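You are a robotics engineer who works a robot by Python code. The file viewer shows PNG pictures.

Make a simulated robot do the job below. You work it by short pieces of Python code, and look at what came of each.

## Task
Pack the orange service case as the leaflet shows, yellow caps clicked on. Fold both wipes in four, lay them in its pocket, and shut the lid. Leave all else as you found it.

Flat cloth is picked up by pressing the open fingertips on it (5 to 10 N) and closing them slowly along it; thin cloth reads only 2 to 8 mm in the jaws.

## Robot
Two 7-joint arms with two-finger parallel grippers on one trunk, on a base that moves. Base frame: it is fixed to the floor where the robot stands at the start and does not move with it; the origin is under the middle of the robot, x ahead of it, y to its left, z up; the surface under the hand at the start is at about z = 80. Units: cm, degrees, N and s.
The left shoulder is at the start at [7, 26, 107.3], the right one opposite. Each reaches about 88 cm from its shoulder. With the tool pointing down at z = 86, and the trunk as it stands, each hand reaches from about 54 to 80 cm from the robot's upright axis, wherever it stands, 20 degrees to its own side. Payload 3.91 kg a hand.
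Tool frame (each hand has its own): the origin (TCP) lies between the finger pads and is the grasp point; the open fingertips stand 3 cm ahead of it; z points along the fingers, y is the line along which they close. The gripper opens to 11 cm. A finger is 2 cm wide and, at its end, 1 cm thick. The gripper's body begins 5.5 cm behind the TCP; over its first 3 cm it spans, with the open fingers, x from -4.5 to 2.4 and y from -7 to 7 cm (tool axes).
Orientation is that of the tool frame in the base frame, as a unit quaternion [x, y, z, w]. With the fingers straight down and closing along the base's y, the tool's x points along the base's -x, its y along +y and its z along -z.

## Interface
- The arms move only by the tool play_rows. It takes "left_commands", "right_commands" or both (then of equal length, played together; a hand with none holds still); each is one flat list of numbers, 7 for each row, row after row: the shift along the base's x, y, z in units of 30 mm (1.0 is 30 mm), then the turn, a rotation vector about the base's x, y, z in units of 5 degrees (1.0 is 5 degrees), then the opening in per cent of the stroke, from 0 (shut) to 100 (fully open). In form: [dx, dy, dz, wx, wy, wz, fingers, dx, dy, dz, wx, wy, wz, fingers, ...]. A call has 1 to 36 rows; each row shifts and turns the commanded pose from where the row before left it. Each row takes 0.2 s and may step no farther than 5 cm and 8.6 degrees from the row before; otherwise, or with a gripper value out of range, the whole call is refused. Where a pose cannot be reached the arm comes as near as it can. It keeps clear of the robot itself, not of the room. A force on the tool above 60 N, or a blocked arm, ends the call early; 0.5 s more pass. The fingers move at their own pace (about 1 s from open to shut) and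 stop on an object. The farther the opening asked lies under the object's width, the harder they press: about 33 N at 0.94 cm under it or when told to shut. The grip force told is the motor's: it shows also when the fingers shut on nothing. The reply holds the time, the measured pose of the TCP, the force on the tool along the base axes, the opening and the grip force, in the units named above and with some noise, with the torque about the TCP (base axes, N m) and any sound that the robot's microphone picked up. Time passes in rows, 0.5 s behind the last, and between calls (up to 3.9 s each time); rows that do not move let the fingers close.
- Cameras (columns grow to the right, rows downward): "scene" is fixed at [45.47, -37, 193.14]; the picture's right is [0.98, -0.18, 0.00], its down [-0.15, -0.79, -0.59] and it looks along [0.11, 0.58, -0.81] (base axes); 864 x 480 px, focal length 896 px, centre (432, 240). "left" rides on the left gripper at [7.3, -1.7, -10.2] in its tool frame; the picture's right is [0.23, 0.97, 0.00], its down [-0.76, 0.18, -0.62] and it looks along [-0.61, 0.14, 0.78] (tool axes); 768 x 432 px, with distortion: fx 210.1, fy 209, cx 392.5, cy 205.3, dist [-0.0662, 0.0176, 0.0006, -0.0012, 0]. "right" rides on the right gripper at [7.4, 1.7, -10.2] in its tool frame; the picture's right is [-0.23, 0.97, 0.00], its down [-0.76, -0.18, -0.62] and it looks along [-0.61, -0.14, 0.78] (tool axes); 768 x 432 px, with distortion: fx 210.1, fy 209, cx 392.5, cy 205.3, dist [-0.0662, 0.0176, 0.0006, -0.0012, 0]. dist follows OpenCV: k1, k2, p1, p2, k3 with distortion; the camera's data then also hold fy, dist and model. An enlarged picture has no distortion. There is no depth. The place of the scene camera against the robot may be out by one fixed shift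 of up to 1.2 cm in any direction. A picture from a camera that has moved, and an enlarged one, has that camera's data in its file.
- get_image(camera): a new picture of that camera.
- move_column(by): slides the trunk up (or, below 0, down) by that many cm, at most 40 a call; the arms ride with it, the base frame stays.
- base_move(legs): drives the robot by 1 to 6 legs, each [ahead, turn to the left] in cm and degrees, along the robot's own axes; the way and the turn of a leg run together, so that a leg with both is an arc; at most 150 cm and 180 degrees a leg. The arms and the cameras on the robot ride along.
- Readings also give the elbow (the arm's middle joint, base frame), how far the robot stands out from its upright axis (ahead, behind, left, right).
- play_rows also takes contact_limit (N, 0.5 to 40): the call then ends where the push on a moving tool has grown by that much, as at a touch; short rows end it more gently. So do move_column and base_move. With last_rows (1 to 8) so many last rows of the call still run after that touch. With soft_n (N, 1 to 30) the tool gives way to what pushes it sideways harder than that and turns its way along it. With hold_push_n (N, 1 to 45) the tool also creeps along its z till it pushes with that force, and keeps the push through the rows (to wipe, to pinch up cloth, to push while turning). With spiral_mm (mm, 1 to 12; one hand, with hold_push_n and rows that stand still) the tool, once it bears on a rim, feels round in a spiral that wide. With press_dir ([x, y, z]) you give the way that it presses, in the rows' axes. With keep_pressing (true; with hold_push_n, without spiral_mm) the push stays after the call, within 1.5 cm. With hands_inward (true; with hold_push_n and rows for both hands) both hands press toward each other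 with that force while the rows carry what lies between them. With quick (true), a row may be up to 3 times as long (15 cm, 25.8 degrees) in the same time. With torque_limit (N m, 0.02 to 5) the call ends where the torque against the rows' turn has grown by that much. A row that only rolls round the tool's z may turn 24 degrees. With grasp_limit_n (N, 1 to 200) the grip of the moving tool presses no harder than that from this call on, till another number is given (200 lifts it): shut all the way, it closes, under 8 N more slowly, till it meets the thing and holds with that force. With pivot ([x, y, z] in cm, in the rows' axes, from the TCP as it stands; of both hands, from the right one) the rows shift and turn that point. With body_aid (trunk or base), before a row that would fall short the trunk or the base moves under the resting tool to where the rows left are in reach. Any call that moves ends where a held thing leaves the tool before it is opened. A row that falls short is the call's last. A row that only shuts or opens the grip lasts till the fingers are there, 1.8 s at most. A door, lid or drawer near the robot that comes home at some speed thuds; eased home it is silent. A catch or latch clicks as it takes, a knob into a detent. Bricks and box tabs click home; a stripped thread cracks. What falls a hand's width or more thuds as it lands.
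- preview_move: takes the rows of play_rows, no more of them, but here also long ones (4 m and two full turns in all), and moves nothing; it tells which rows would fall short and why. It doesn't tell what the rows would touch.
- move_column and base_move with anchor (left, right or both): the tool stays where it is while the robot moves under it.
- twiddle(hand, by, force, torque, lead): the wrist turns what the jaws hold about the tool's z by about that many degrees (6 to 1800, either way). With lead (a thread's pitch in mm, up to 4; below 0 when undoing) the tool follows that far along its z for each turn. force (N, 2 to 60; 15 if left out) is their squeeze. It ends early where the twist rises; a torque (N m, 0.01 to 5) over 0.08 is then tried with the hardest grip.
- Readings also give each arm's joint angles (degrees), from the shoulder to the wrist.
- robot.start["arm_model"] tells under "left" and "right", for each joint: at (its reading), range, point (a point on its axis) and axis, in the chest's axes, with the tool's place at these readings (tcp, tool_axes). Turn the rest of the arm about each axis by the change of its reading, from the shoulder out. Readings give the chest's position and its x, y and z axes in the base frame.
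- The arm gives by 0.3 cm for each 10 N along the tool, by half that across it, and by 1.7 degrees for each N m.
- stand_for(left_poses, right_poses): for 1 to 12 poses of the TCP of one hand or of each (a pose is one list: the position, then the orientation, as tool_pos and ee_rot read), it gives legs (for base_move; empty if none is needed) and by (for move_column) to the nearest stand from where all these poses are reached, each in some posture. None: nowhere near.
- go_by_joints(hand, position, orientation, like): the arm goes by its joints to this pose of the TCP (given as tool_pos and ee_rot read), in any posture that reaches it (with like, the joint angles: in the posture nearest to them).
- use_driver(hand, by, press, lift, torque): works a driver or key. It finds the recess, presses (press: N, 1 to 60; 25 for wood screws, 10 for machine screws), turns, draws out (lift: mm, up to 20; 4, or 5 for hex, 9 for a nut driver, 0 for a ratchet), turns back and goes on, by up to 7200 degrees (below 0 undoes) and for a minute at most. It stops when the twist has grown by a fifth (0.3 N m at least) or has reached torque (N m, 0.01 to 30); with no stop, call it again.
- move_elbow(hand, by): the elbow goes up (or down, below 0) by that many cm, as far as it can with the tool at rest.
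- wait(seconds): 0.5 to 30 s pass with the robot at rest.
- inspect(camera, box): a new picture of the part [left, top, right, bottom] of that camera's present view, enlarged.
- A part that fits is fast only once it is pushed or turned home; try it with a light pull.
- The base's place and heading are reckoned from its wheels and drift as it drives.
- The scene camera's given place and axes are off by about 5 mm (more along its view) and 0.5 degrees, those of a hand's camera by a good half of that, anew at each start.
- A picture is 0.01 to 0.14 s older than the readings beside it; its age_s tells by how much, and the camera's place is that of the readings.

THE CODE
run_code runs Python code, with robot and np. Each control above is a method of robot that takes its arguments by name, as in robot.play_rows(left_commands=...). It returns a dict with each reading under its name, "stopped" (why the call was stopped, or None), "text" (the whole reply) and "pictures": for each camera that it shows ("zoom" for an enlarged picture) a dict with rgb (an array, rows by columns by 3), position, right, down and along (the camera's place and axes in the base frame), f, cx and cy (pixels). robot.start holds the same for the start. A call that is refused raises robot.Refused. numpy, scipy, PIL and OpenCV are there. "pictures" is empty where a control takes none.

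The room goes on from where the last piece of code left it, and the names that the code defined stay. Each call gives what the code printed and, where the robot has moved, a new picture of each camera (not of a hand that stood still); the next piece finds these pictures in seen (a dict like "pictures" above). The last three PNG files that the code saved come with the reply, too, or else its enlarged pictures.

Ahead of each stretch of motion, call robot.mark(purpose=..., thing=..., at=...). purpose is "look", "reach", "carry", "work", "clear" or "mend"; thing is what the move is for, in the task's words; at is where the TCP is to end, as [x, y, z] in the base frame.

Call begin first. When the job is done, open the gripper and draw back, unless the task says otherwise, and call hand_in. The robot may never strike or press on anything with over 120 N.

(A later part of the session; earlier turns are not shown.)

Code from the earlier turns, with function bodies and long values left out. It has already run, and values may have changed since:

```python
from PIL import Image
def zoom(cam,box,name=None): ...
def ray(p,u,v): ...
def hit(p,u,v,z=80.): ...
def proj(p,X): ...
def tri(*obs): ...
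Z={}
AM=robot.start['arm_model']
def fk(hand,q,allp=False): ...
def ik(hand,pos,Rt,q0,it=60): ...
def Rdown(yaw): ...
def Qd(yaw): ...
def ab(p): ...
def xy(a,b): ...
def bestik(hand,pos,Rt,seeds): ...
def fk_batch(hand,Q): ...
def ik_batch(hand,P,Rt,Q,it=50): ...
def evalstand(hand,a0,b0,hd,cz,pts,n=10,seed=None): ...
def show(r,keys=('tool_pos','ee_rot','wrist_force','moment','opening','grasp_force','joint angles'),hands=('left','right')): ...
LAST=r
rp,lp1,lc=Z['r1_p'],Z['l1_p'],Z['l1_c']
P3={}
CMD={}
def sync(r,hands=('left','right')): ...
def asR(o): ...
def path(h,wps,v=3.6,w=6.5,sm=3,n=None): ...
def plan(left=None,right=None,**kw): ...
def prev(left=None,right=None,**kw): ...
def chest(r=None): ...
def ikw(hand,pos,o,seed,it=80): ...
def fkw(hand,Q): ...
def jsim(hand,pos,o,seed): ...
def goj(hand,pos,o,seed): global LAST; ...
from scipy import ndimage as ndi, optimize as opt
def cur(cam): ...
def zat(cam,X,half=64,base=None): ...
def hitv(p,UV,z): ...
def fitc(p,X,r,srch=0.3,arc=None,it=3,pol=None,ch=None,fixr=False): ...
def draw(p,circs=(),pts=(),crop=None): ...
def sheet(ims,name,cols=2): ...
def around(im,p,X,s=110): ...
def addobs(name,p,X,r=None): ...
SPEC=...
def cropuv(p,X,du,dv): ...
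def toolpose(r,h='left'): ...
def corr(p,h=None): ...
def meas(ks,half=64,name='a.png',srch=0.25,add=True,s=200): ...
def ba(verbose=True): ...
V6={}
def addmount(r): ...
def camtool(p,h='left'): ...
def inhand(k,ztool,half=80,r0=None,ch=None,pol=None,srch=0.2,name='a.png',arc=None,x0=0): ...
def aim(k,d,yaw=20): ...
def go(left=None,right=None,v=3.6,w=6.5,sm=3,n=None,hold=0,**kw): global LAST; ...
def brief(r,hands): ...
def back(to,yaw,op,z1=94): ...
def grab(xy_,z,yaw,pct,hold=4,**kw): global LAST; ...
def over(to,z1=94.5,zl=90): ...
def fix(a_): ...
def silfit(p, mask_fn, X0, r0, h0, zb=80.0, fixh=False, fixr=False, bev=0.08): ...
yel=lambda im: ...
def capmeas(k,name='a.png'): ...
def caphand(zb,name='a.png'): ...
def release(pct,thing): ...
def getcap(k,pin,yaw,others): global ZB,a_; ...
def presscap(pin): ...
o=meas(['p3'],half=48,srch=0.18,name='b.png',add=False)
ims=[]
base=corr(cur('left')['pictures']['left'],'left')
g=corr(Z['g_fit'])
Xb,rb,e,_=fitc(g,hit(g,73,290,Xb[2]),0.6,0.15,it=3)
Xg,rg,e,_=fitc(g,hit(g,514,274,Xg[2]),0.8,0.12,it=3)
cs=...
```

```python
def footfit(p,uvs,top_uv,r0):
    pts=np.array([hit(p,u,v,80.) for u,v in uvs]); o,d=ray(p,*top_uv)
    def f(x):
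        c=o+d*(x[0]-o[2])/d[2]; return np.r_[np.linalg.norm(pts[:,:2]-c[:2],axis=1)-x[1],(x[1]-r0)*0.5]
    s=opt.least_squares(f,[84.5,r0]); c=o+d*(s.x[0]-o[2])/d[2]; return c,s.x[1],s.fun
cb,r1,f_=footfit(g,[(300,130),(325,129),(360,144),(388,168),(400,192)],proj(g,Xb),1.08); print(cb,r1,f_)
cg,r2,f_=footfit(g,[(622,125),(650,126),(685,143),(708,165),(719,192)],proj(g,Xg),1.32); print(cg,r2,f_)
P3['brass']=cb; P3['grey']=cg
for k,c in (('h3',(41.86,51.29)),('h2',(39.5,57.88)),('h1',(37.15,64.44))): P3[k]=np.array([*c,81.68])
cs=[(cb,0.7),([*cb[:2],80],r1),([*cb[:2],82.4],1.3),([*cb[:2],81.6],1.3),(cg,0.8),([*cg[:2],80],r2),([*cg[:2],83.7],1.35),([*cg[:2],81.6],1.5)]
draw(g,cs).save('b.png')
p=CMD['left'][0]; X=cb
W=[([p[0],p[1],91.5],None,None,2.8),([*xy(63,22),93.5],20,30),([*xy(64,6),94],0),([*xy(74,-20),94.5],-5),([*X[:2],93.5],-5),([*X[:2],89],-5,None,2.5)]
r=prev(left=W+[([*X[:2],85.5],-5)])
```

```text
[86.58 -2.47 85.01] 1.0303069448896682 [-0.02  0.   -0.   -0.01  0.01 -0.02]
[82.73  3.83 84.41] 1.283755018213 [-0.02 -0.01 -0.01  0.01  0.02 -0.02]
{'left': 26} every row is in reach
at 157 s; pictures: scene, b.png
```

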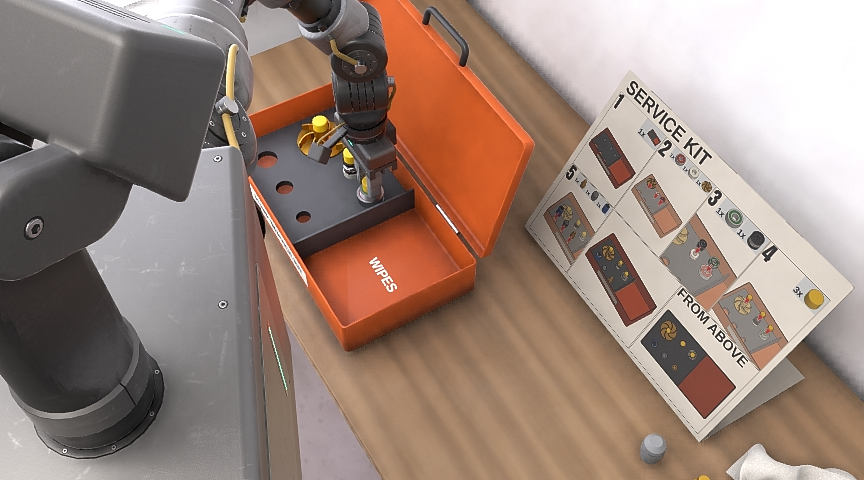

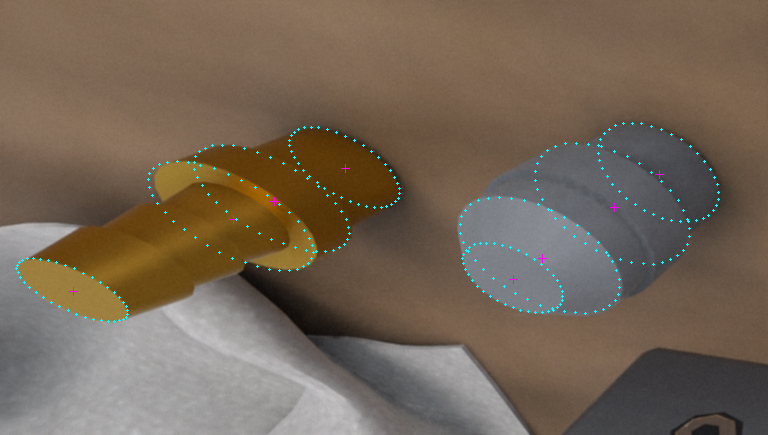

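```python
release(30,'yellow cap')
robot.mark(purpose='reach',thing='brass fitting',at=[86.58,-2.47,85.6])
go(left=W)
SPEC['brass']=(0.7,(1,1,0),-1); SPEC['grey']=(0.8,None,None)
o=meas(['brass','grey'],half=56,srch=0.15,add=False)
Z['w_left']=zoom('left',[300,150,480,250],'z1.png')
```

```text
left pos [52.82, 53.21, 87.22] yaw 19.9 z [0.002, -0.002, -1.0] F [0.0, -0.2, 0.3] M [0.03, -0.01, -0.01] open 3.27 grip 0.1 q [37, 82, -94, 82, -32, 1, 112]
t 158.8 []
left pos [86.42, -2.5, 88.97] yaw -5.2 z [0.002, -0.002, -1.0] F [0.2, -0.2, 0.0] M [0.02, 0.02, -0.01] open 3.27 grip 0.0 q [68, 1, -102, 38, -65, -4, 126]
t 164.2 []
brass [86.67 -2.51 85.01] 0.701 0.003
grey [82.76  3.87 84.41] 0.801 0.003
at 164 s; pictures: scene, left, a.png, z1.png
```

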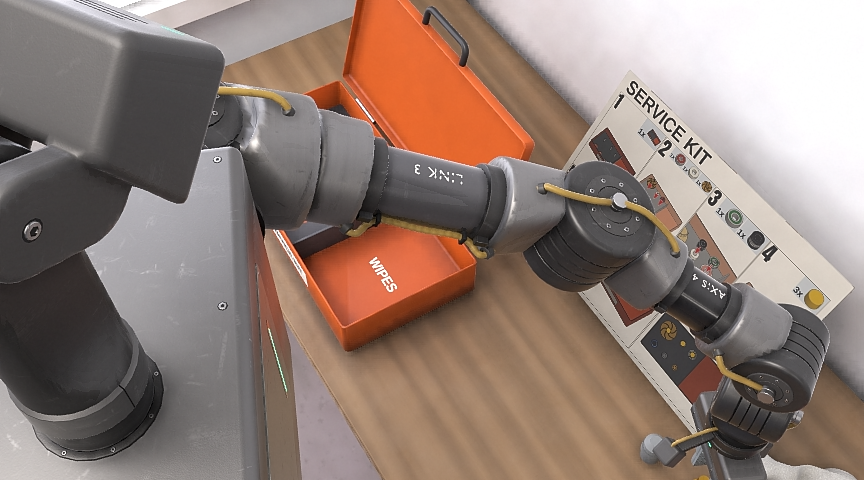

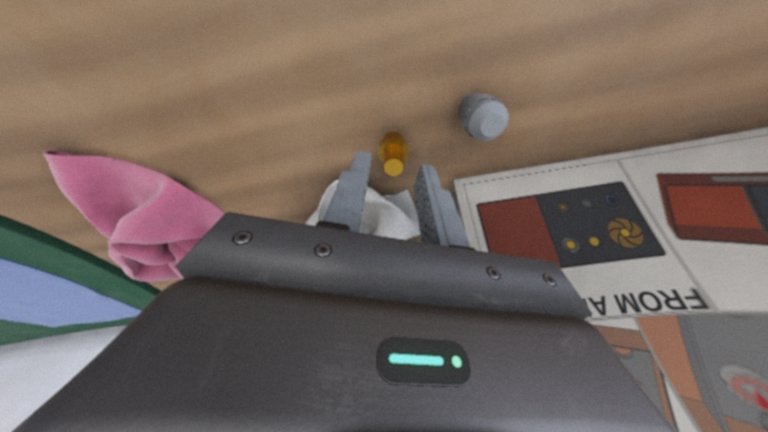

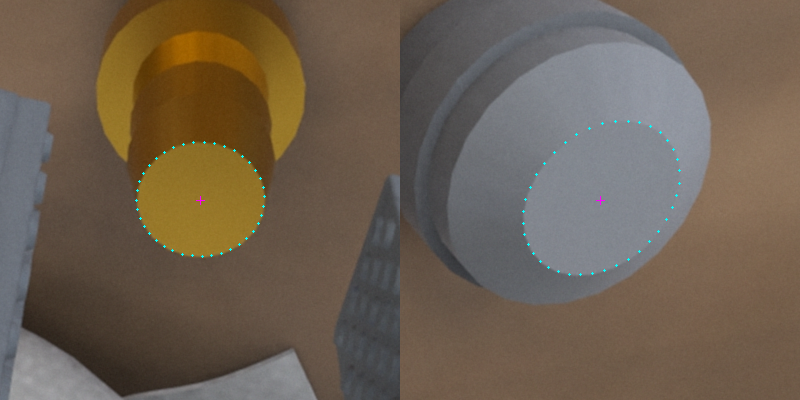

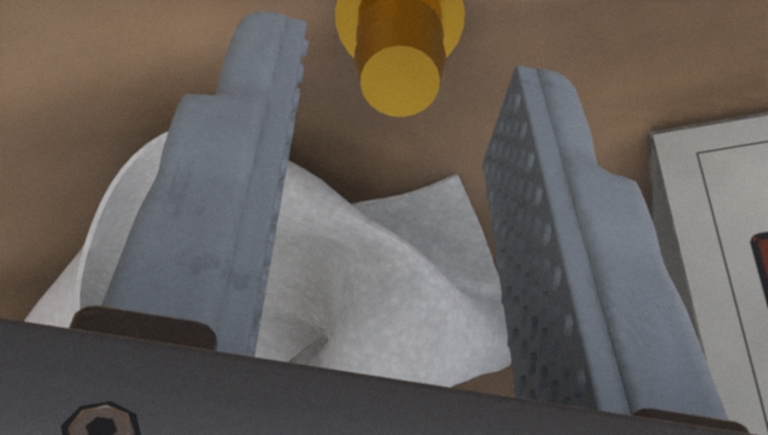

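```python
def fix(a_,k=0.8):
    e=np.array(LAST['left_tool_pos'][:2])-CMD['left'][0][:2]
    return np.array(a_[:2])-k*e
P3['grey'][:2]=[82.76,3.87]
grab(fix((86.67,-2.51),1.0),85.65,-5,3)
robot.mark(purpose='carry',thing='brass fitting',at=[41.86,51.29,85.9])
ZB=LAST['left_tool_pos'][2]-80; d,_,_=inhand('brass',ZB-5.01,half=64,srch=0.15)
assert LAST['left_opening']>1.2
a_=aim('h3',d); p=CMD['left'][0]
W=[([p[0]-0.3,p[1],93],None,None,2.5),([*xy(70,-14),96],-5),([*xy(61,8),96.5],5),([*xy(57.5,26),96],20),([*a_,94.5],20),([*a_,88.3],20,None,2)]
assert 'every row' in prev(left=W)['text']
go(left=W)
SPEC.update(h3=(1.166,None,None),h2=(1.415,None,None),h1=(1.806,None,None))
o=meas(['h2','h1'],half=64,srch=0.2,name='b.png',add=False); print([o[k][1]-P3[k] for k in o])
d,_,pc=inhand('brass',ZB-5.01,half=72,srch=0.15,name='c.png')
t,T=toolpose(LAST); draw(pc,[(P3['h3'],1.166),(t+T@np.array([d[0],d[1],ZB]),1.03),(t+T@np.array([d[0],d[1],ZB-2.3]),1.3)]).save('c.png')
```

```text
left pos [86.71, -2.46, 85.58] yaw -5.2 z [0.002, -0.002, -1.0] F [0.4, 0.2, 0.2] M [0.02, 0.04, -0.01] open 1.58 grip 32.9 q [64, -7, -108, 20, -61, 4, 118]
t 167.1 []
in hand brass [ 0.   -0.03  0.57] r 0.703 e 0.003
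{'left': 28} every row is in reach
left pos [41.73, 51.34, 88.27] yaw 20.1 z [-0.001, 0.004, -1.0] F [0.3, 0.0, -0.4] M [0.0, 0.04, -0.01] open 1.58 grip 33.1 q [42, 90, -117, 96, -15, -5, 113]
t 173.2 []
h2 [39.48 57.87 81.68] 1.414 0.005
h1 [37.14 64.45 81.68] 1.808 0.008
[array([-0.02, -0.01,  0.  ]), array([-0.01,  0.01,  0.  ])]
in hand brass [ 0.02 -0.03  0.57] r 0.703 e 0.003
at 173 s; pictures: scene, left, a.png, b.png, c.png
```

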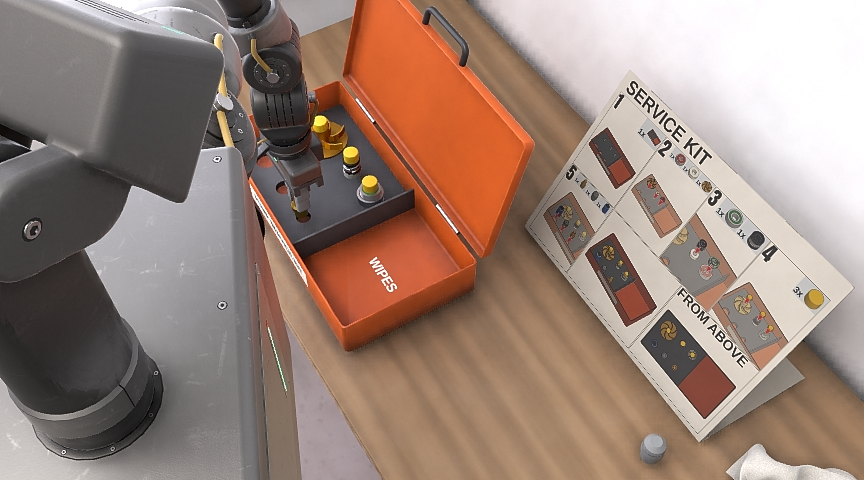

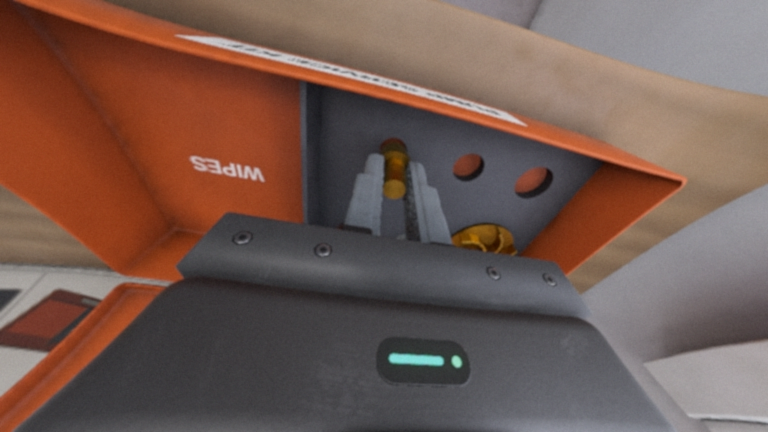

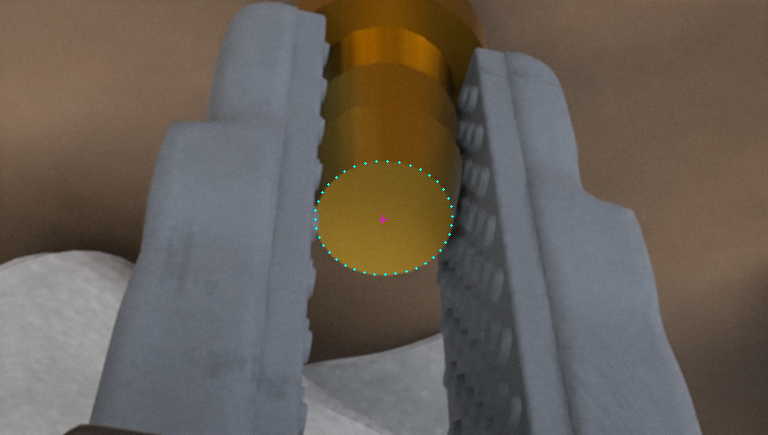

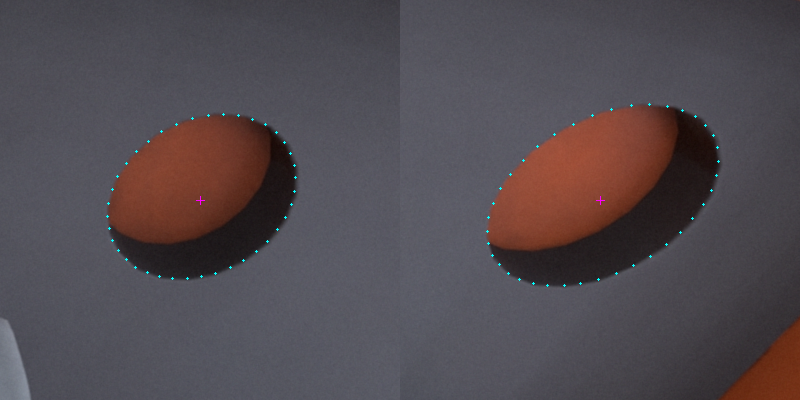

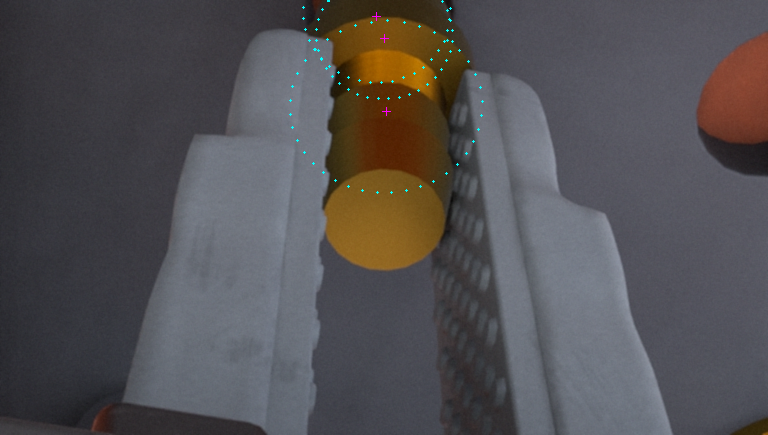

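```python
def seat(h,d,ZB):
    t,T=toolpose(LAST); b=t+T@np.array([d[0],d[1],ZB]); c=CMD['left'][0][:2]+(P3[h][:2]-b[:2]); print('correction',P3[h][:2]-b[:2])
    r=go(left=[([*c,81.68+ZB+0.3],20),([*c,80.0+ZB],20)],v=0.3,sm=1,contact_limit=5)
    print('foot at',r['left_tool_pos'][2]-ZB); return r['left_tool_pos'][2]-ZB<80.55
if seat('h3',d,ZB):
    release(26,'brass fitting')
    p=CMD['left'][0]; X=P3['grey']
    W=[([p[0],p[1],91.5],None,None,2.8),([*xy(58,24),93.5],20,46),([*xy(62,6),94],0),([*X[:2],93],-5),([*X[:2],88.3],-5,None,2.5)]
    assert 'every row' in prev(left=W)['text']
    robot.mark(purpose='reach',thing='grey valve',at=[float(X[0]),float(X[1]),84.9])
    go(left=W); o=meas(['grey'],half=56,srch=0.15,add=False)
```

```text
correction [ 0.14 -0.04]
left pos [41.86, 51.31, 86.03] yaw 20.1 z [-0.0, 0.002, -1.0] F [0.4, -0.3, 0.6] M [0.01, 0.06, -0.01] open 1.58 grip 32.4 q [39, 87, -118, 92, -11, -5, 114]
t 175.7 ["stopped in row 10 (left hand): the force on the tool changed by as much as was asked; the commanded pose now lies on the row's line, as far along as the tool got"]
foot at 80.45
left pos [41.86, 51.31, 86.01] yaw 20.1 z [-0.001, 0.004, -1.0] F [0.5, -0.3, 0.1] M [0.04, 0.06, -0.01] open 2.87 grip 0.0 q [39, 87, -118, 92, -11, -5, 114]
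t 176.5 []
{'left': 24} every row is in reach
left pos [82.63, 3.84, 88.28] yaw -4.8 z [-0.0, -0.006, -1.0] F [0.2, -0.2, 0.0] M [0.03, 0.02, -0.01] open 5.18 grip 0.0 q [66, 16, -99, 61, -65, -12, 131]
t 181.7 []
grey [82.76  3.84 84.41] 0.798 0.003
at 182 s; pictures: scene, left, a.png
```

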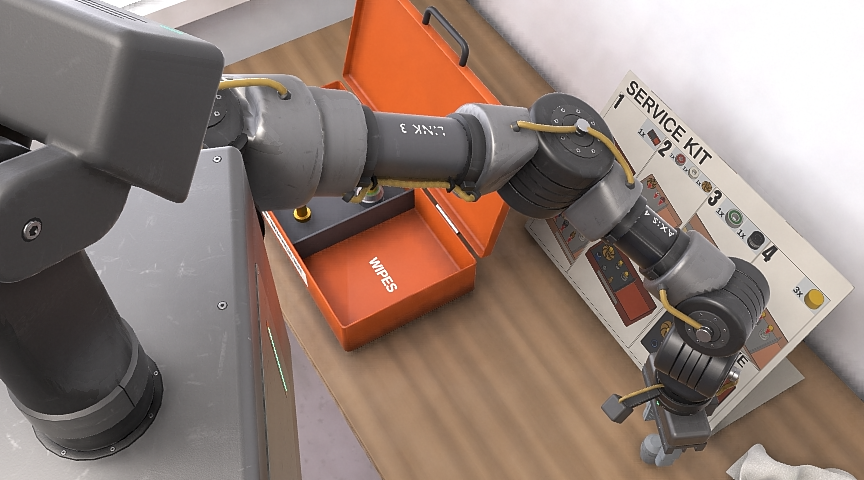

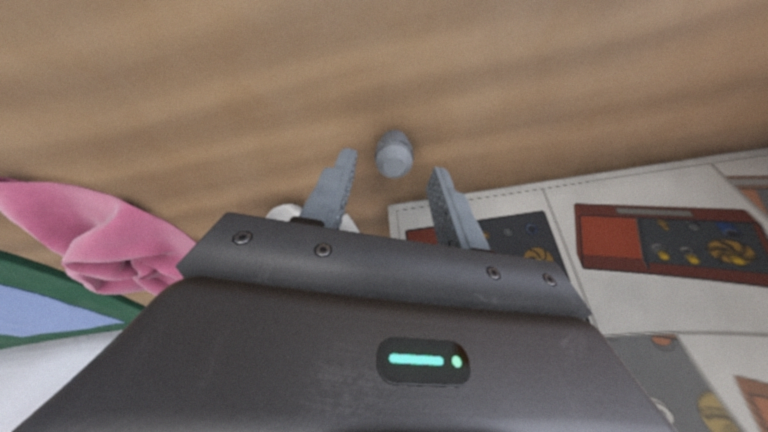

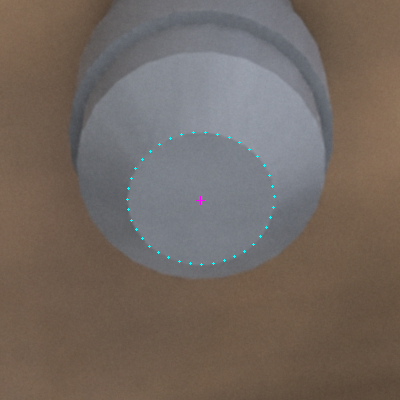

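```python
grab(fix((82.76,3.84),1.0),84.7,-5,16)
robot.mark(purpose='carry',thing='grey valve',at=[39.5,57.87,85.2])
ZB=LAST['left_tool_pos'][2]-80; d,_,_=inhand('grey',ZB-4.41,half=64,srch=0.15)
assert LAST['left_opening']>2.5
P3['h2'][:2]=[39.48,57.87]; P3['h1'][:2]=[37.14,64.45]
a_=aim('h2',d)+[0.1,-0.03]; p=CMD['left'][0]
W=[([p[0]-0.5,p[1],92],None,None,2.5),([*xy(68,-10),95],-5),([*xy(61,8),95.5],5),([*xy(57.5,30),95],20),([*a_,93.5],20),([*a_,81.68+ZB+0.9],20,None,2)]
assert 'every row' in prev(left=W)['text']
go(left=W)
o=meas(['h1'],half=64,srch=0.2,name='b.png',add=False); print([o[k][1]-P3[k] for k in o])
d,_,pc=inhand('grey',ZB-4.41,half=100,srch=0.15,name='c.png')
t,T=toolpose(LAST); draw(pc,[(P3['h2'],1.41),(t+T@np.array([d[0],d[1],ZB]),1.28),(t+T@np.array([d[0],d[1],ZB-1.6]),1.5)]).save('c.png')
```

```text
left pos [82.77, 3.88, 84.74] yaw -5.2 z [-0.0, -0.006, -1.0] F [0.3, -0.4, 0.2] M [0.05, 0.04, -0.01] open 2.94 grip 32.8 q [63, 13, -101, 53, -61, -11, 126]
t 184.4 []
in hand grey [-0.04 -0.04  0.33] r 0.804 e 0.004
{'left': 28} every row is in reach
left pos [39.35, 57.85, 87.29] yaw 20.0 z [0.0, 0.0, -1.0] F [0.3, -0.4, -0.3] M [0.04, 0.04, -0.01] open 2.94 grip 32.6 q [42, 88, -125, 82, -7, 7, 112]
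t 190.5 []
h1 [37.13 64.51 81.68] 1.81 0.007
[array([-0.01,  0.06,  0.  ])]
in hand grey [-0.02 -0.04  0.33] r 0.804 e 0.006
at 191 s; pictures: scene, left, a.png, b.png, c.png
```

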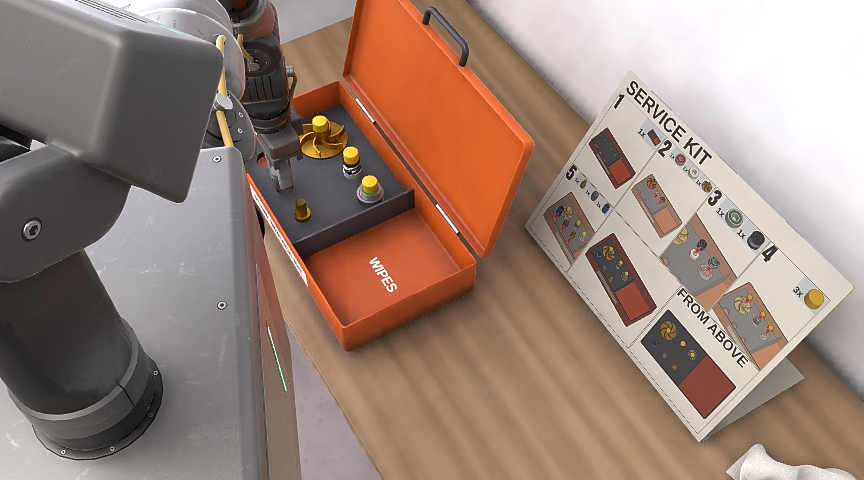

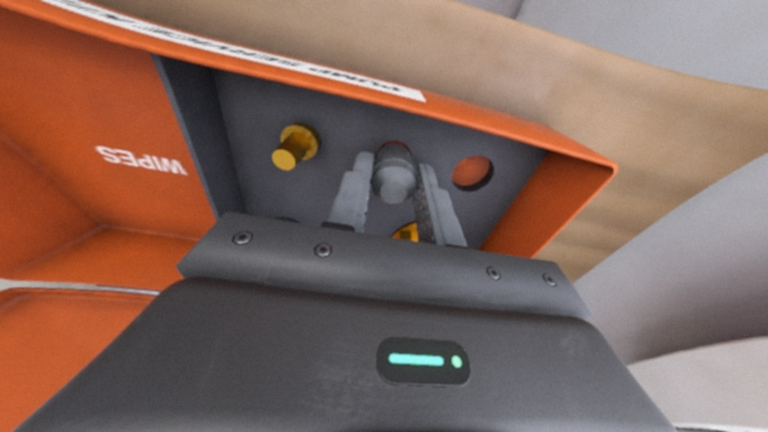

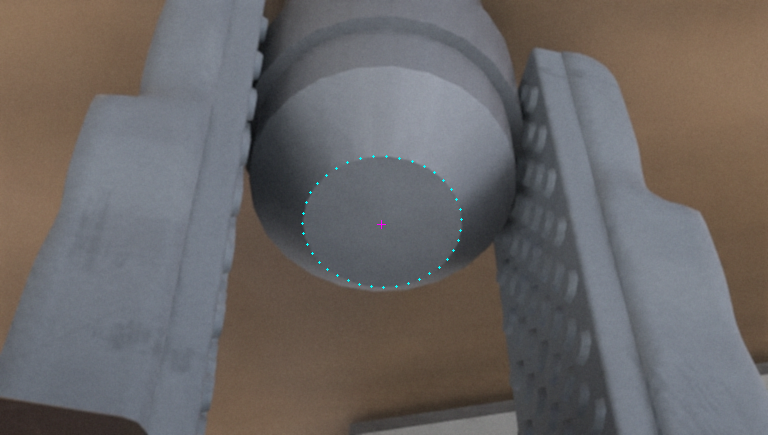

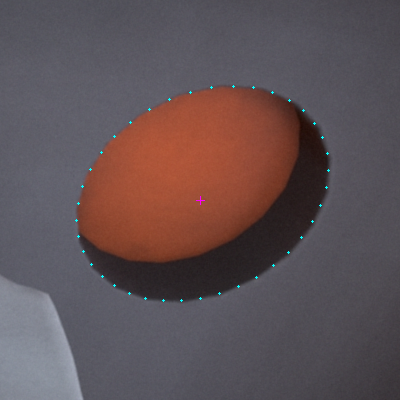

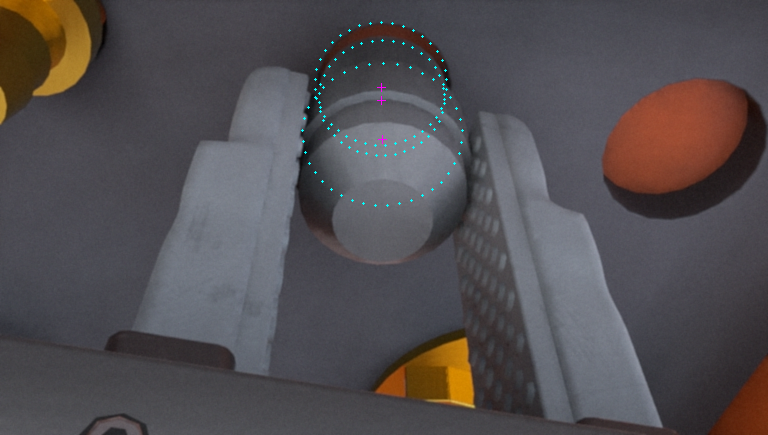

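```python
P3['h2'][1]+=0.03
if seat('h2',d,ZB):
    release(36,'grey valve')
    p=CMD['left'][0]; X=P3['blue']
    W=[([p[0],p[1],91.5],None,None,2.8),([*xy(58,30),93.5],20,50),([*xy(60,6),93.5],-5),([*xy(60,-16),93.5],-35),([*X[:2],92.5],-40),([*X[:2],89.3],-40,None,2.5)]
    assert 'every row' in prev(left=W)['text']
    robot.mark(purpose='reach',thing='blue capacitor',at=[float(X[0]),float(X[1]),85.3])
    go(left=W)
    pc=corr(zat('left',X-[0,0,2],64)); blu=lambda im:((im[...,2]>1.35*im[...,0])|(im.sum(2)<150))
    draw(pc,[(X,1.3),([*X[:2],80],1.68),([*X[:2],85.1],1.68)]).save('a.png')
```

```text
correction [0.1  0.08]
left pos [39.49, 57.97, 85.2] yaw 20.0 z [0.0, -0.002, -1.0] F [0.1, -0.5, 0.9] M [-0.04, 0.0, -0.01] open 2.94 grip 33.3 q [39, 84, -126, 78, -3, 8, 114]
t 192.9 ["stopped in row 9 (left hand): the force on the tool changed by as much as was asked; the commanded pose now lies on the row's line, as far along as the tool got"]
foot at 80.46000000000001
left pos [39.5, 57.97, 85.18] yaw 20.0 z [0.0, 0.0, -1.0] F [0.1, 0.0, 0.0] M [0.0, 0.02, 0.0] open 3.96 grip 0.1 q [39, 84, -126, 77, -3, 8, 114]
t 193.9 []
{'left': 26} every row is in reach
left pos [62.89, -8.79, 89.31] yaw -40.0 z [0.002, -0.001, -1.0] F [0.1, 0.1, 0.2] M [-0.01, 0.01, 0.0] open 5.45 grip 0.1 q [66, 4, -113, 97, -68, -26, 144]
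t 199.6 []
at 200 s; pictures: scene, left, a.png
```

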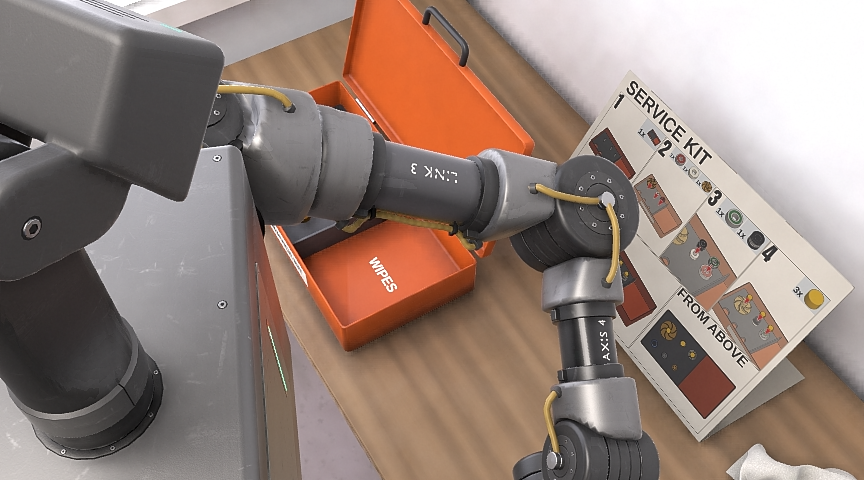

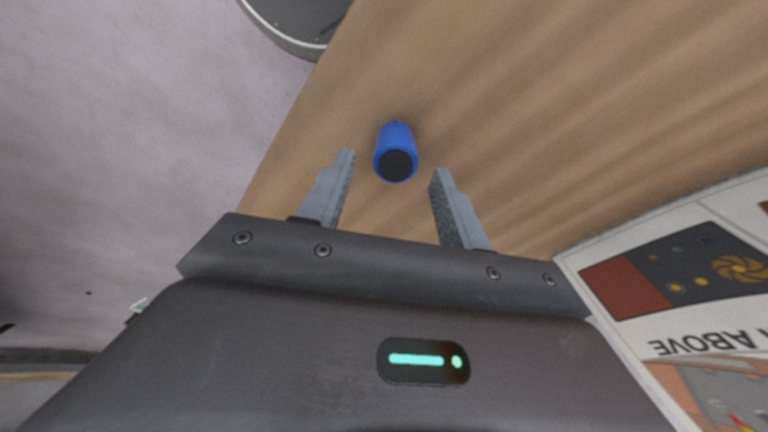

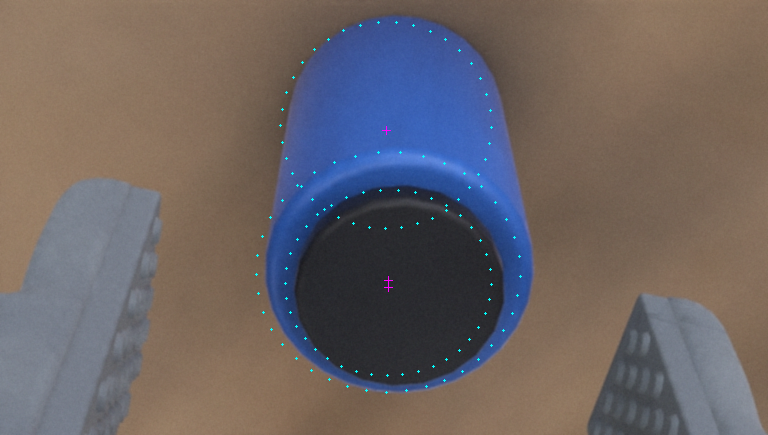

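```python
blu=lambda im:(im[...,2]>1.55*im[...,0])
x,e=silfit(pc,blu,X,1.68,5.2,bev=0.2); print(x,e); BR,BH=x[2],x[3]
draw(pc,[([*x[:2],80],BR),([*x[:2],80+BH-0.2],BR)]).save('b.png')
assert e<1.2
grab(fix(x[:2],1.0),85.3,-40,20)
robot.mark(purpose='carry',thing='blue capacitor',at=[37.14,64.48,85.75])
ZB=LAST['left_tool_pos'][2]-80
def bluehand(name):
    b=cur('left')['pictures']['left']; t,T=camtool(b); X0=t+T@np.array([0,0,ZB])
    p0=zat('left',X0+[0,0,2.8],80); t,T=camtool(p0); pc=corr(p0)
    x,e=silfit(pc,blu,X0,BR,BH,zb=X0[2],fixh=True,fixr=True,bev=0.2)
    draw(pc,[([x[0],x[1],X0[2]],BR),([x[0],x[1],X0[2]+BH-0.2],BR),(P3['h1'],1.81)]).save(name)
    d=T.T@(np.array([x[0],x[1],X0[2]])-t); print('in hand',d,round(e,2)); return d
d=bluehand('a.png'); assert LAST['left_opening']>3
P3['h1'][:2]=[37.14,64.49]
a_=aim('h1',d)+[0.18,0.0]; p=CMD['left'][0]
W=[([p[0],p[1]+0.3,90],None,None,2.5),([*xy(61,-14),95],-35),([*xy(61,8),95.7],0),([*xy(57.5,35),95.5],20),([*a_,94.5],20),([*a_,81.68+ZB+0.9],20,None,2)]
assert 'every row' in prev(left=W)['text']
go(left=W); d2=bluehand('c.png')
```

```text
[63.03 -8.69  1.68  5.43] 0.5477690543103795
left pos [63.01, -8.77, 85.3] yaw -40.0 z [0.002, -0.001, -1.0] F [0.1, -0.3, 0.1] M [0.06, 0.0, -0.01] open 3.27 grip 32.9 q [62, 4, -114, 90, -64, -28, 137]
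t 202.4 []
in hand [ 0.05 -0.01  5.3 ] 1.94
{'left': 30} every row is in reach
left pos [37.2, 64.47, 87.85] yaw 19.9 z [0.004, 0.001, -1.0] F [0.4, -0.3, -0.3] M [0.04, 0.05, 0.0] open 3.27 grip 32.7 q [39, 85, -132, 66, 4, 20, 116]
t 208.9 []
in hand [ 0.07 -0.03  5.3 ] 1.98
at 209 s; pictures: scene, left, b.png, a.png, c.png
```

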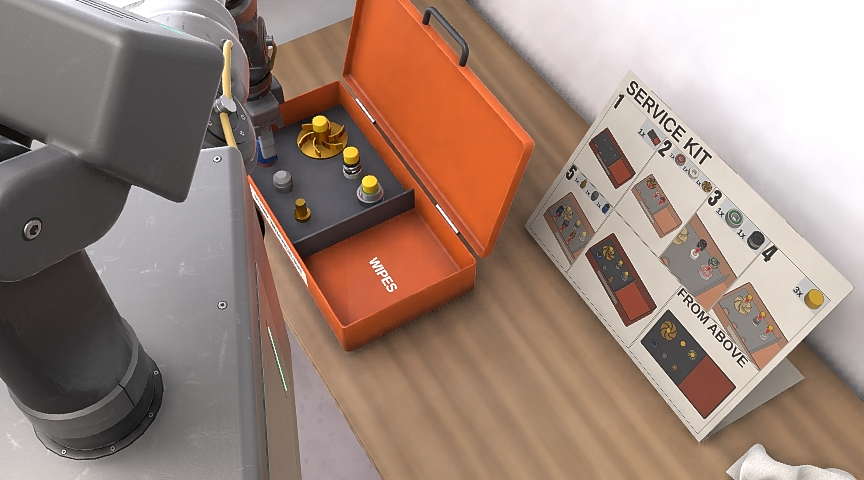

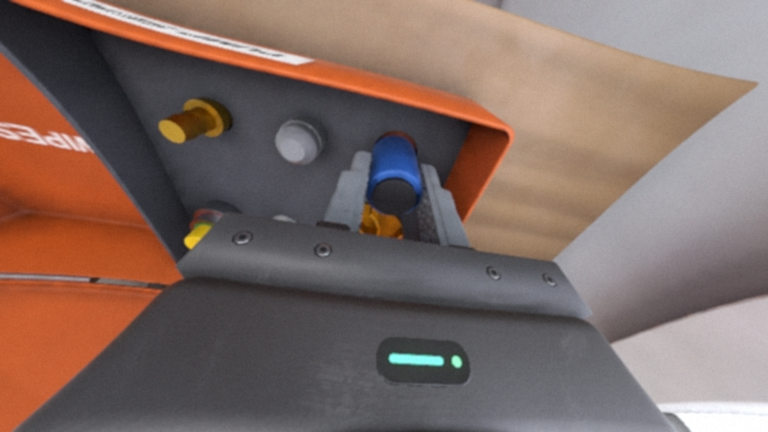

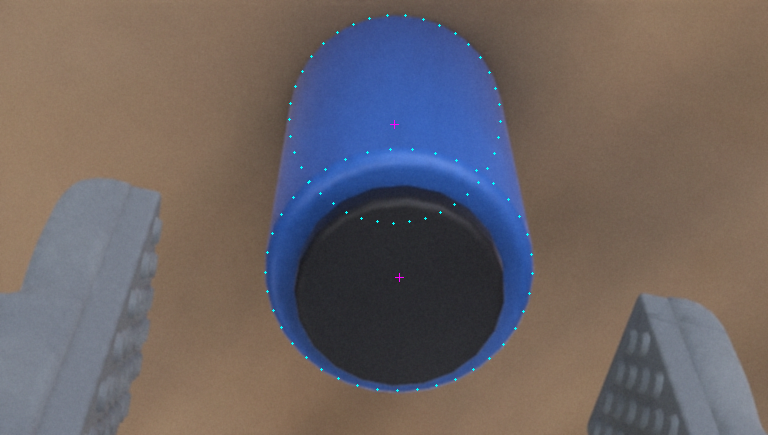

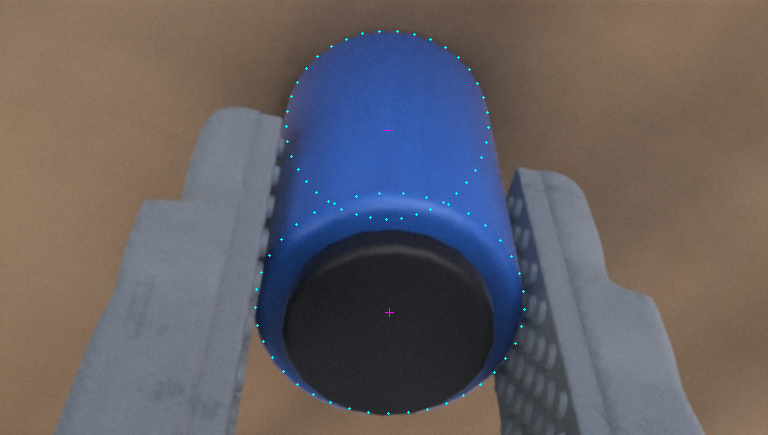

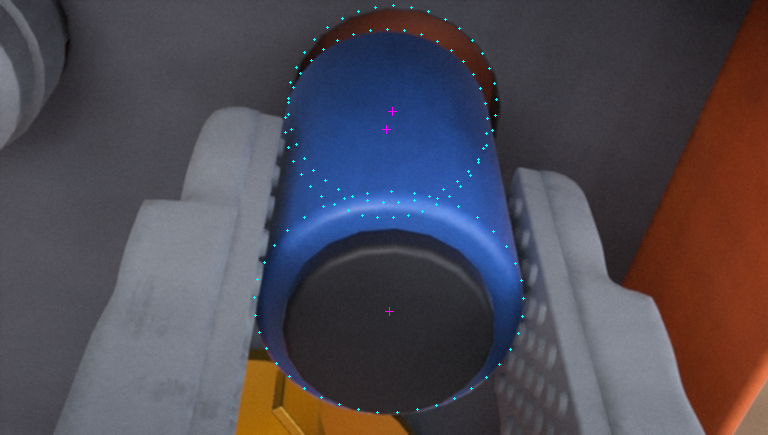

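```python
P3['h1'][:2]+=[0.03,0.03]
if seat('h1',d2,ZB):
    release(38,'blue capacitor')
Z['rw1']=zoom('right',[540,100,710,230],'z1.png'); Z['rw1']['cam']='right'
Z['rp1']=zoom('right',[430,130,580,250],'z2.png'); Z['rp1']['cam']='right'
```

```text
correction [0.01 0.1 ]
left pos [37.27, 64.65, 85.81] yaw 19.9 z [0.004, 0.001, -1.0] F [0.6, -0.5, 0.2] M [0.03, 0.04, 0.0] open 3.27 grip 33.1 q [27, 82, -123, 61, 6, 21, 118]
t 211.3 ["stopped in row 9 (left hand): the force on the tool changed by as much as was asked; the commanded pose now lies on the row's line, as far along as the tool got"]
foot at 80.51
left pos [37.16, 64.69, 85.79] yaw 19.9 z [0.004, 0.001, -1.0] F [0.4, -0.3, 0.1] M [0.03, 0.05, -0.01] open 4.16 grip 0.0 q [27, 82, -123, 61, 7, 21, 118]
t 212.0 []
at 212 s; pictures: scene, left, z1.png, z2.png
```

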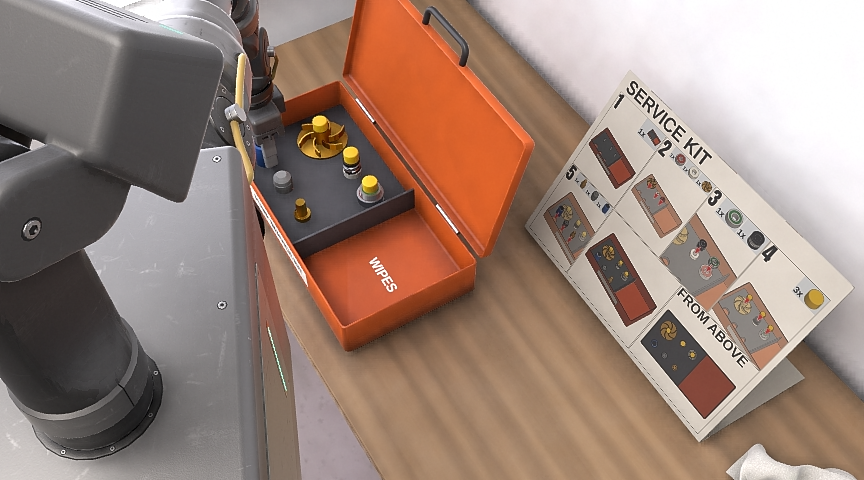

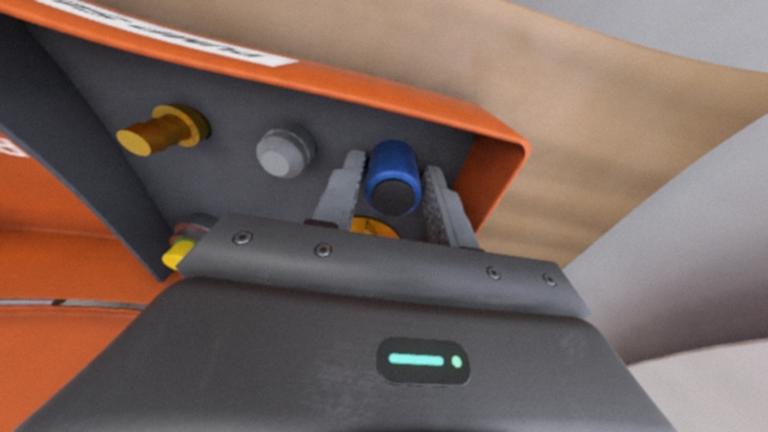

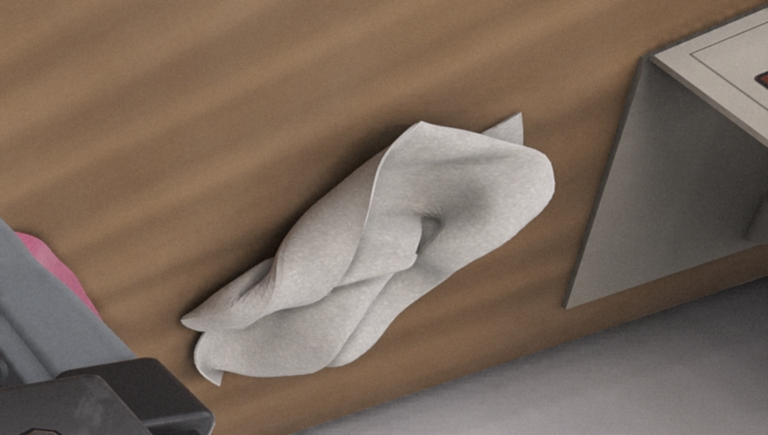

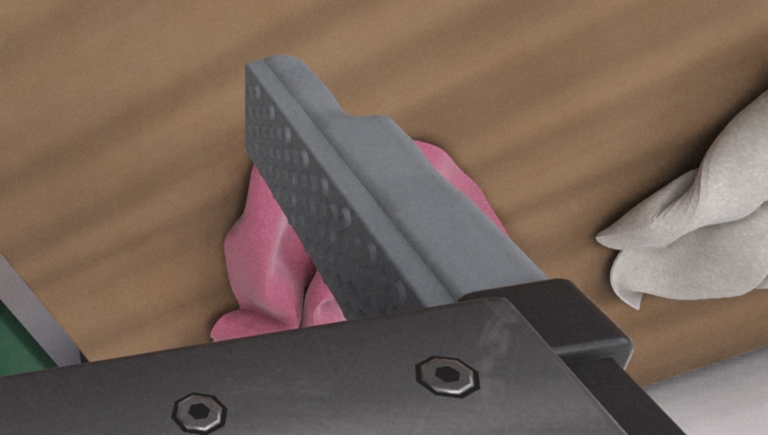

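```python
def marg(hand,G,Rt,seeds):
    G=np.atleast_2d(G); n=len(seeds); lo,hi=np.array(AM[hand]['range']).T
    Q,e,m=ik_batch(hand,np.repeat(G,n,0),Rt if np.ndim(Rt)==2 else np.repeat(Rt,n,0),np.tile(np.array(seeds,float),(len(G),1)),70)
    m=np.where(e<0.15,m,-1).reshape(len(G),n); return m.max(1),Q.reshape(len(G),n,7)[np.arange(len(G)),m.argmax(1)]
SA=[[60,30,-100,90,-50,-20,60],[90,30,-115,100,-60,0,60],[50,10,-90,50,-55,-20,40]]
xs=(30,36,42,48,54,60,66)
for y in (0,-10,-20):
  print('y',y,xs)
  for zr in (-57,-50,-43,-36,-29,-22,-15):
    m,Q=marg('right',np.array([[x,y,zr] for x in xs],float),Rdown(90),SA); print(zr,' '.join('%4d'%v for v in m),Q[3].round(0))
rw=Z['rw1']; w=Z['r1_w']; lg=corr(dict(Z['l1_g'],cam='left'))
for n,o in dict(w1=[(w,548,103),(rw,521,113)],w2=[(w,400,263),(rw,181,320),(lg,611,204)],w3=[(w,443,313),(rw,220,386)],wtop=[(w,465,112),(rw,420,122)],w4=[(w,459,238),(rw,414,264)],pk1=[(w,138,205),(lg,384,85)],pk2=[(w,362,290),(lg,588,219)],pk3=[(w,298,348),(lg,540,241)],pk4=[(w,160,333),(lg,405,188)]).items():
    X,e=tri(*o); print(n,X,ab(X),np.round(e,2))
```

```text
y 0 (30, 36, 42, 48, 54, 60, 66)
-57   18   19   19   16   11   -1   -1 [  59.   -7. -102.   50.  -64.  -19.   55.]
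-50   15   18   18   17   13   -1   -1 [  73.   -5. -115.   69.  -62.   -8.   76.]
-43   12   16   18   18   15    7   -1 [  84.   -5. -118.   81.  -62.   -1.   87.]
-36   11   16   18   18   16   11   -1 [  95.   -4. -119.   89.  -61.    5.   94.]
-29   12   16   18   19   17   12   -1 [ 105.   -4. -118.   95.  -60.   13.   98.]
-22   13   18   20   19   17   12    0 [ 115.   -3. -118.   98.  -58.   21.  101.]
-15   13   21   21   20   17   11   -1 [ 124.   -3. -117.   98.  -57.   30.  101.]
y -10 (30, 36, 42, 48, 54, 60, 66)
-57   23   25   26   27   24   -1   -1 [  64.    7. -112.   68.  -57.  -15.   62.]
-50   20   22   24   25   24   20   -1 [  75.    9. -117.   83.  -59.  -11.   74.]
-43   18   22   23   24   24   22    6 [  86.   10. -120.   93.  -60.   -6.   83.]
-36    8   18   24   24   23   22   16 [  96.   10. -121.  101.  -60.    0.   90.]
-29    2   12   24   24   23   22   18 [ 106.   10. -121.  107.  -59.    8.   94.]
-22   -1   10   21   25   24   21   16 [ 116.   11. -120.  109.  -58.   17.   96.]
-15    0   10   21   25   23   20   12 [ 126.   11. -120.  109.  -58.   26.   96.]
y -20 (30, 36, 42, 48, 54, 60, 66)
-57   27   28   29   29   29   25   -1 [  65.   21. -112.   76.  -54.  -16.   54.]
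-50   22   24   25   26   26   25    0 [  75.   23. -116.   89.  -57.  -13.   65.]
-43   11   20   23   24   24   24   22 [  86.   24. -120.   99.  -59.   -9.   74.]
-36    1   11   22   23   23   22   20 [  96.   25. -122.  107.  -61.   -3.   80.]
-29   -1    5   18   22   22   21   19 [ 107.   25. -123.  113.  -61.    5.   84.]
-22   -1    2   15   22   21   20   17 [ 117.   25. -123.  115.  -61.   14.   86.]
-15   -1    2   15   22   21   18   14 [ 127.   25. -123.  115.  -62.   24.   86.]
w1 [91.91 -0.49 79.56] [ 86.2 -31.9] [0.04 0.04]
w2 [102.25 -15.29  80.45] [ 90.86 -49.34] [0.42 0.17 0.33]
w3 [107.95 -12.2   81.63] [ 97.27 -48.38] [0.02 0.02]
wtop [90.46 -7.06 80.82] [ 82.59 -37.57] [0.01 0.01]
w4 [97.03 -9.19 86.24] [ 88.03 -41.82] [1.1 1.1]
pk1 [ 91.56 -35.23  80.62] [ 73.99 -64.42] [0.15 0.15]
pk2 [104.62 -18.93  80.36] [ 91.84 -53.57] [0.15 0.15]
pk3 [109.79 -26.65  79.65] [ 94.06 -62.59] [0.11 0.11]
pk4 [103.83 -38.2   81.35] [ 84.51 -71.41] [0.16 0.16]
at 212 s; pictures: none, as the robot has not moved
```

```python
def drive(legs,s):
    x,y,h=s
    for L_,T_ in legs:
        t=np.radians(T_); c=L_ if abs(t)<1e-9 else 2*L_/t*np.sin(t/2); x+=c*np.cos(np.radians(h)+t/2); y+=c*np.sin(np.radians(h)+t/2); h+=T_
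    return np.array([x,y,h])
s0=LAST['robot x, y, heading']; goal=[*xy(27,-44),0]
sol=opt.least_squares(lambda x:drive([[4,x[0]],[x[1],0],[4,x[2]]],s0)-goal,[-60,16,60]).x; LEGS=[[4,float(sol[0])],[float(sol[1]),0],[4,float(sol[2])]]; print(s0,goal,LEGS)
p=CMD['left'][0]
WL=[([p[0],p[1],93],None,None,2.8),([*xy(58,34),98],10,40),([*xy(62,4),108],-45),([74,7,116],-90)]
WR=[([73,-30,116],55,40)]
r=prev(left=WL,right=WR)
if 'every row' in r['text']:
    robot.mark(purpose='clear',thing='blue capacitor',at=[74,7,116])
    go(left=WL,right=WR)
    z=zoom('scene',[230,90,430,250],'z1.png')
```

```text
[26.65, -12.58, -1.4] [np.float64(40.42058706754895), np.float64(-32.11193144478691), 0] [[4, -63.07759159699583], [17.11201756165194, 0], [4, 64.47759159699386]]
{'left': 25, 'right': 25} left hand would fall short: row 17 (row 17: joint 4, 5 at its end (1 is at the shoulder); short by 3.6 cm and 6.0 degrees; another posture of the arm reaches the last pose; with body_aid the robot looks for a place from which the rows are in reach)
at 212 s; pictures: scene
```

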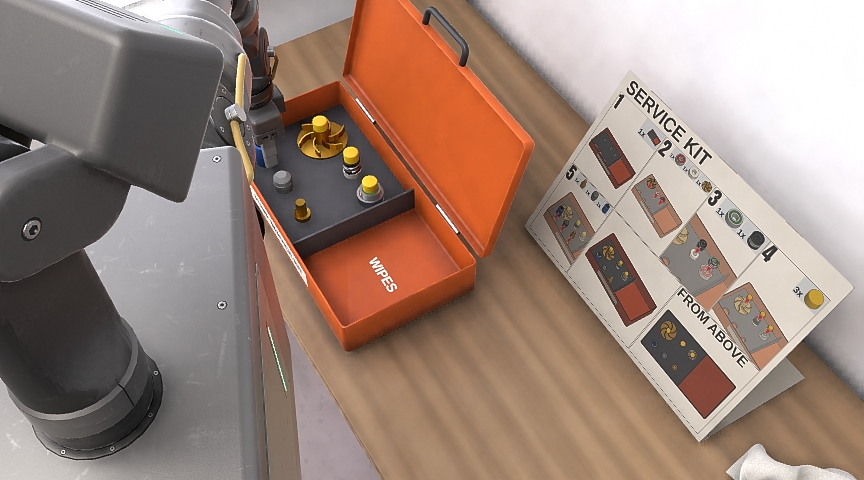

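```python
WL=[([p[0],p[1],93],None,None,2.8),([*xy(60,32),96],10,40),([*xy(66,2),100],-40),([74,7,116],-90)]
r=prev(left=WL,right=WR)
if 'every row' in r['text']:
    robot.mark(purpose='clear',thing='blue capacitor',at=[74,7,116])
    go(left=WL,right=WR)
    z=zoom('scene',[230,90,430,250],'z1.png')
```

```text
{'left': 26, 'right': 26} every row is in reach
left pos [73.9, 7.04, 116.01] yaw -90.0 z [-0.004, 0.001, -1.0] F [0.0, -0.2, -0.1] M [0.01, 0.0, -0.01] open 4.46 grip 0.2 q [109, 29, -115, 117, -69, 8, 88]
right pos [73.16, -30.02, 116.12] yaw 54.6 z [0.001, -0.002, -1.0] F [-0.5, -0.1, -0.2] M [0.01, -0.06, 0.01] open 4.39 grip 0.2 q [107, 23, -112, 115, -70, 8, 124]
t 217.9 []
at 218 s; pictures: scene, right, left, z1.png
```

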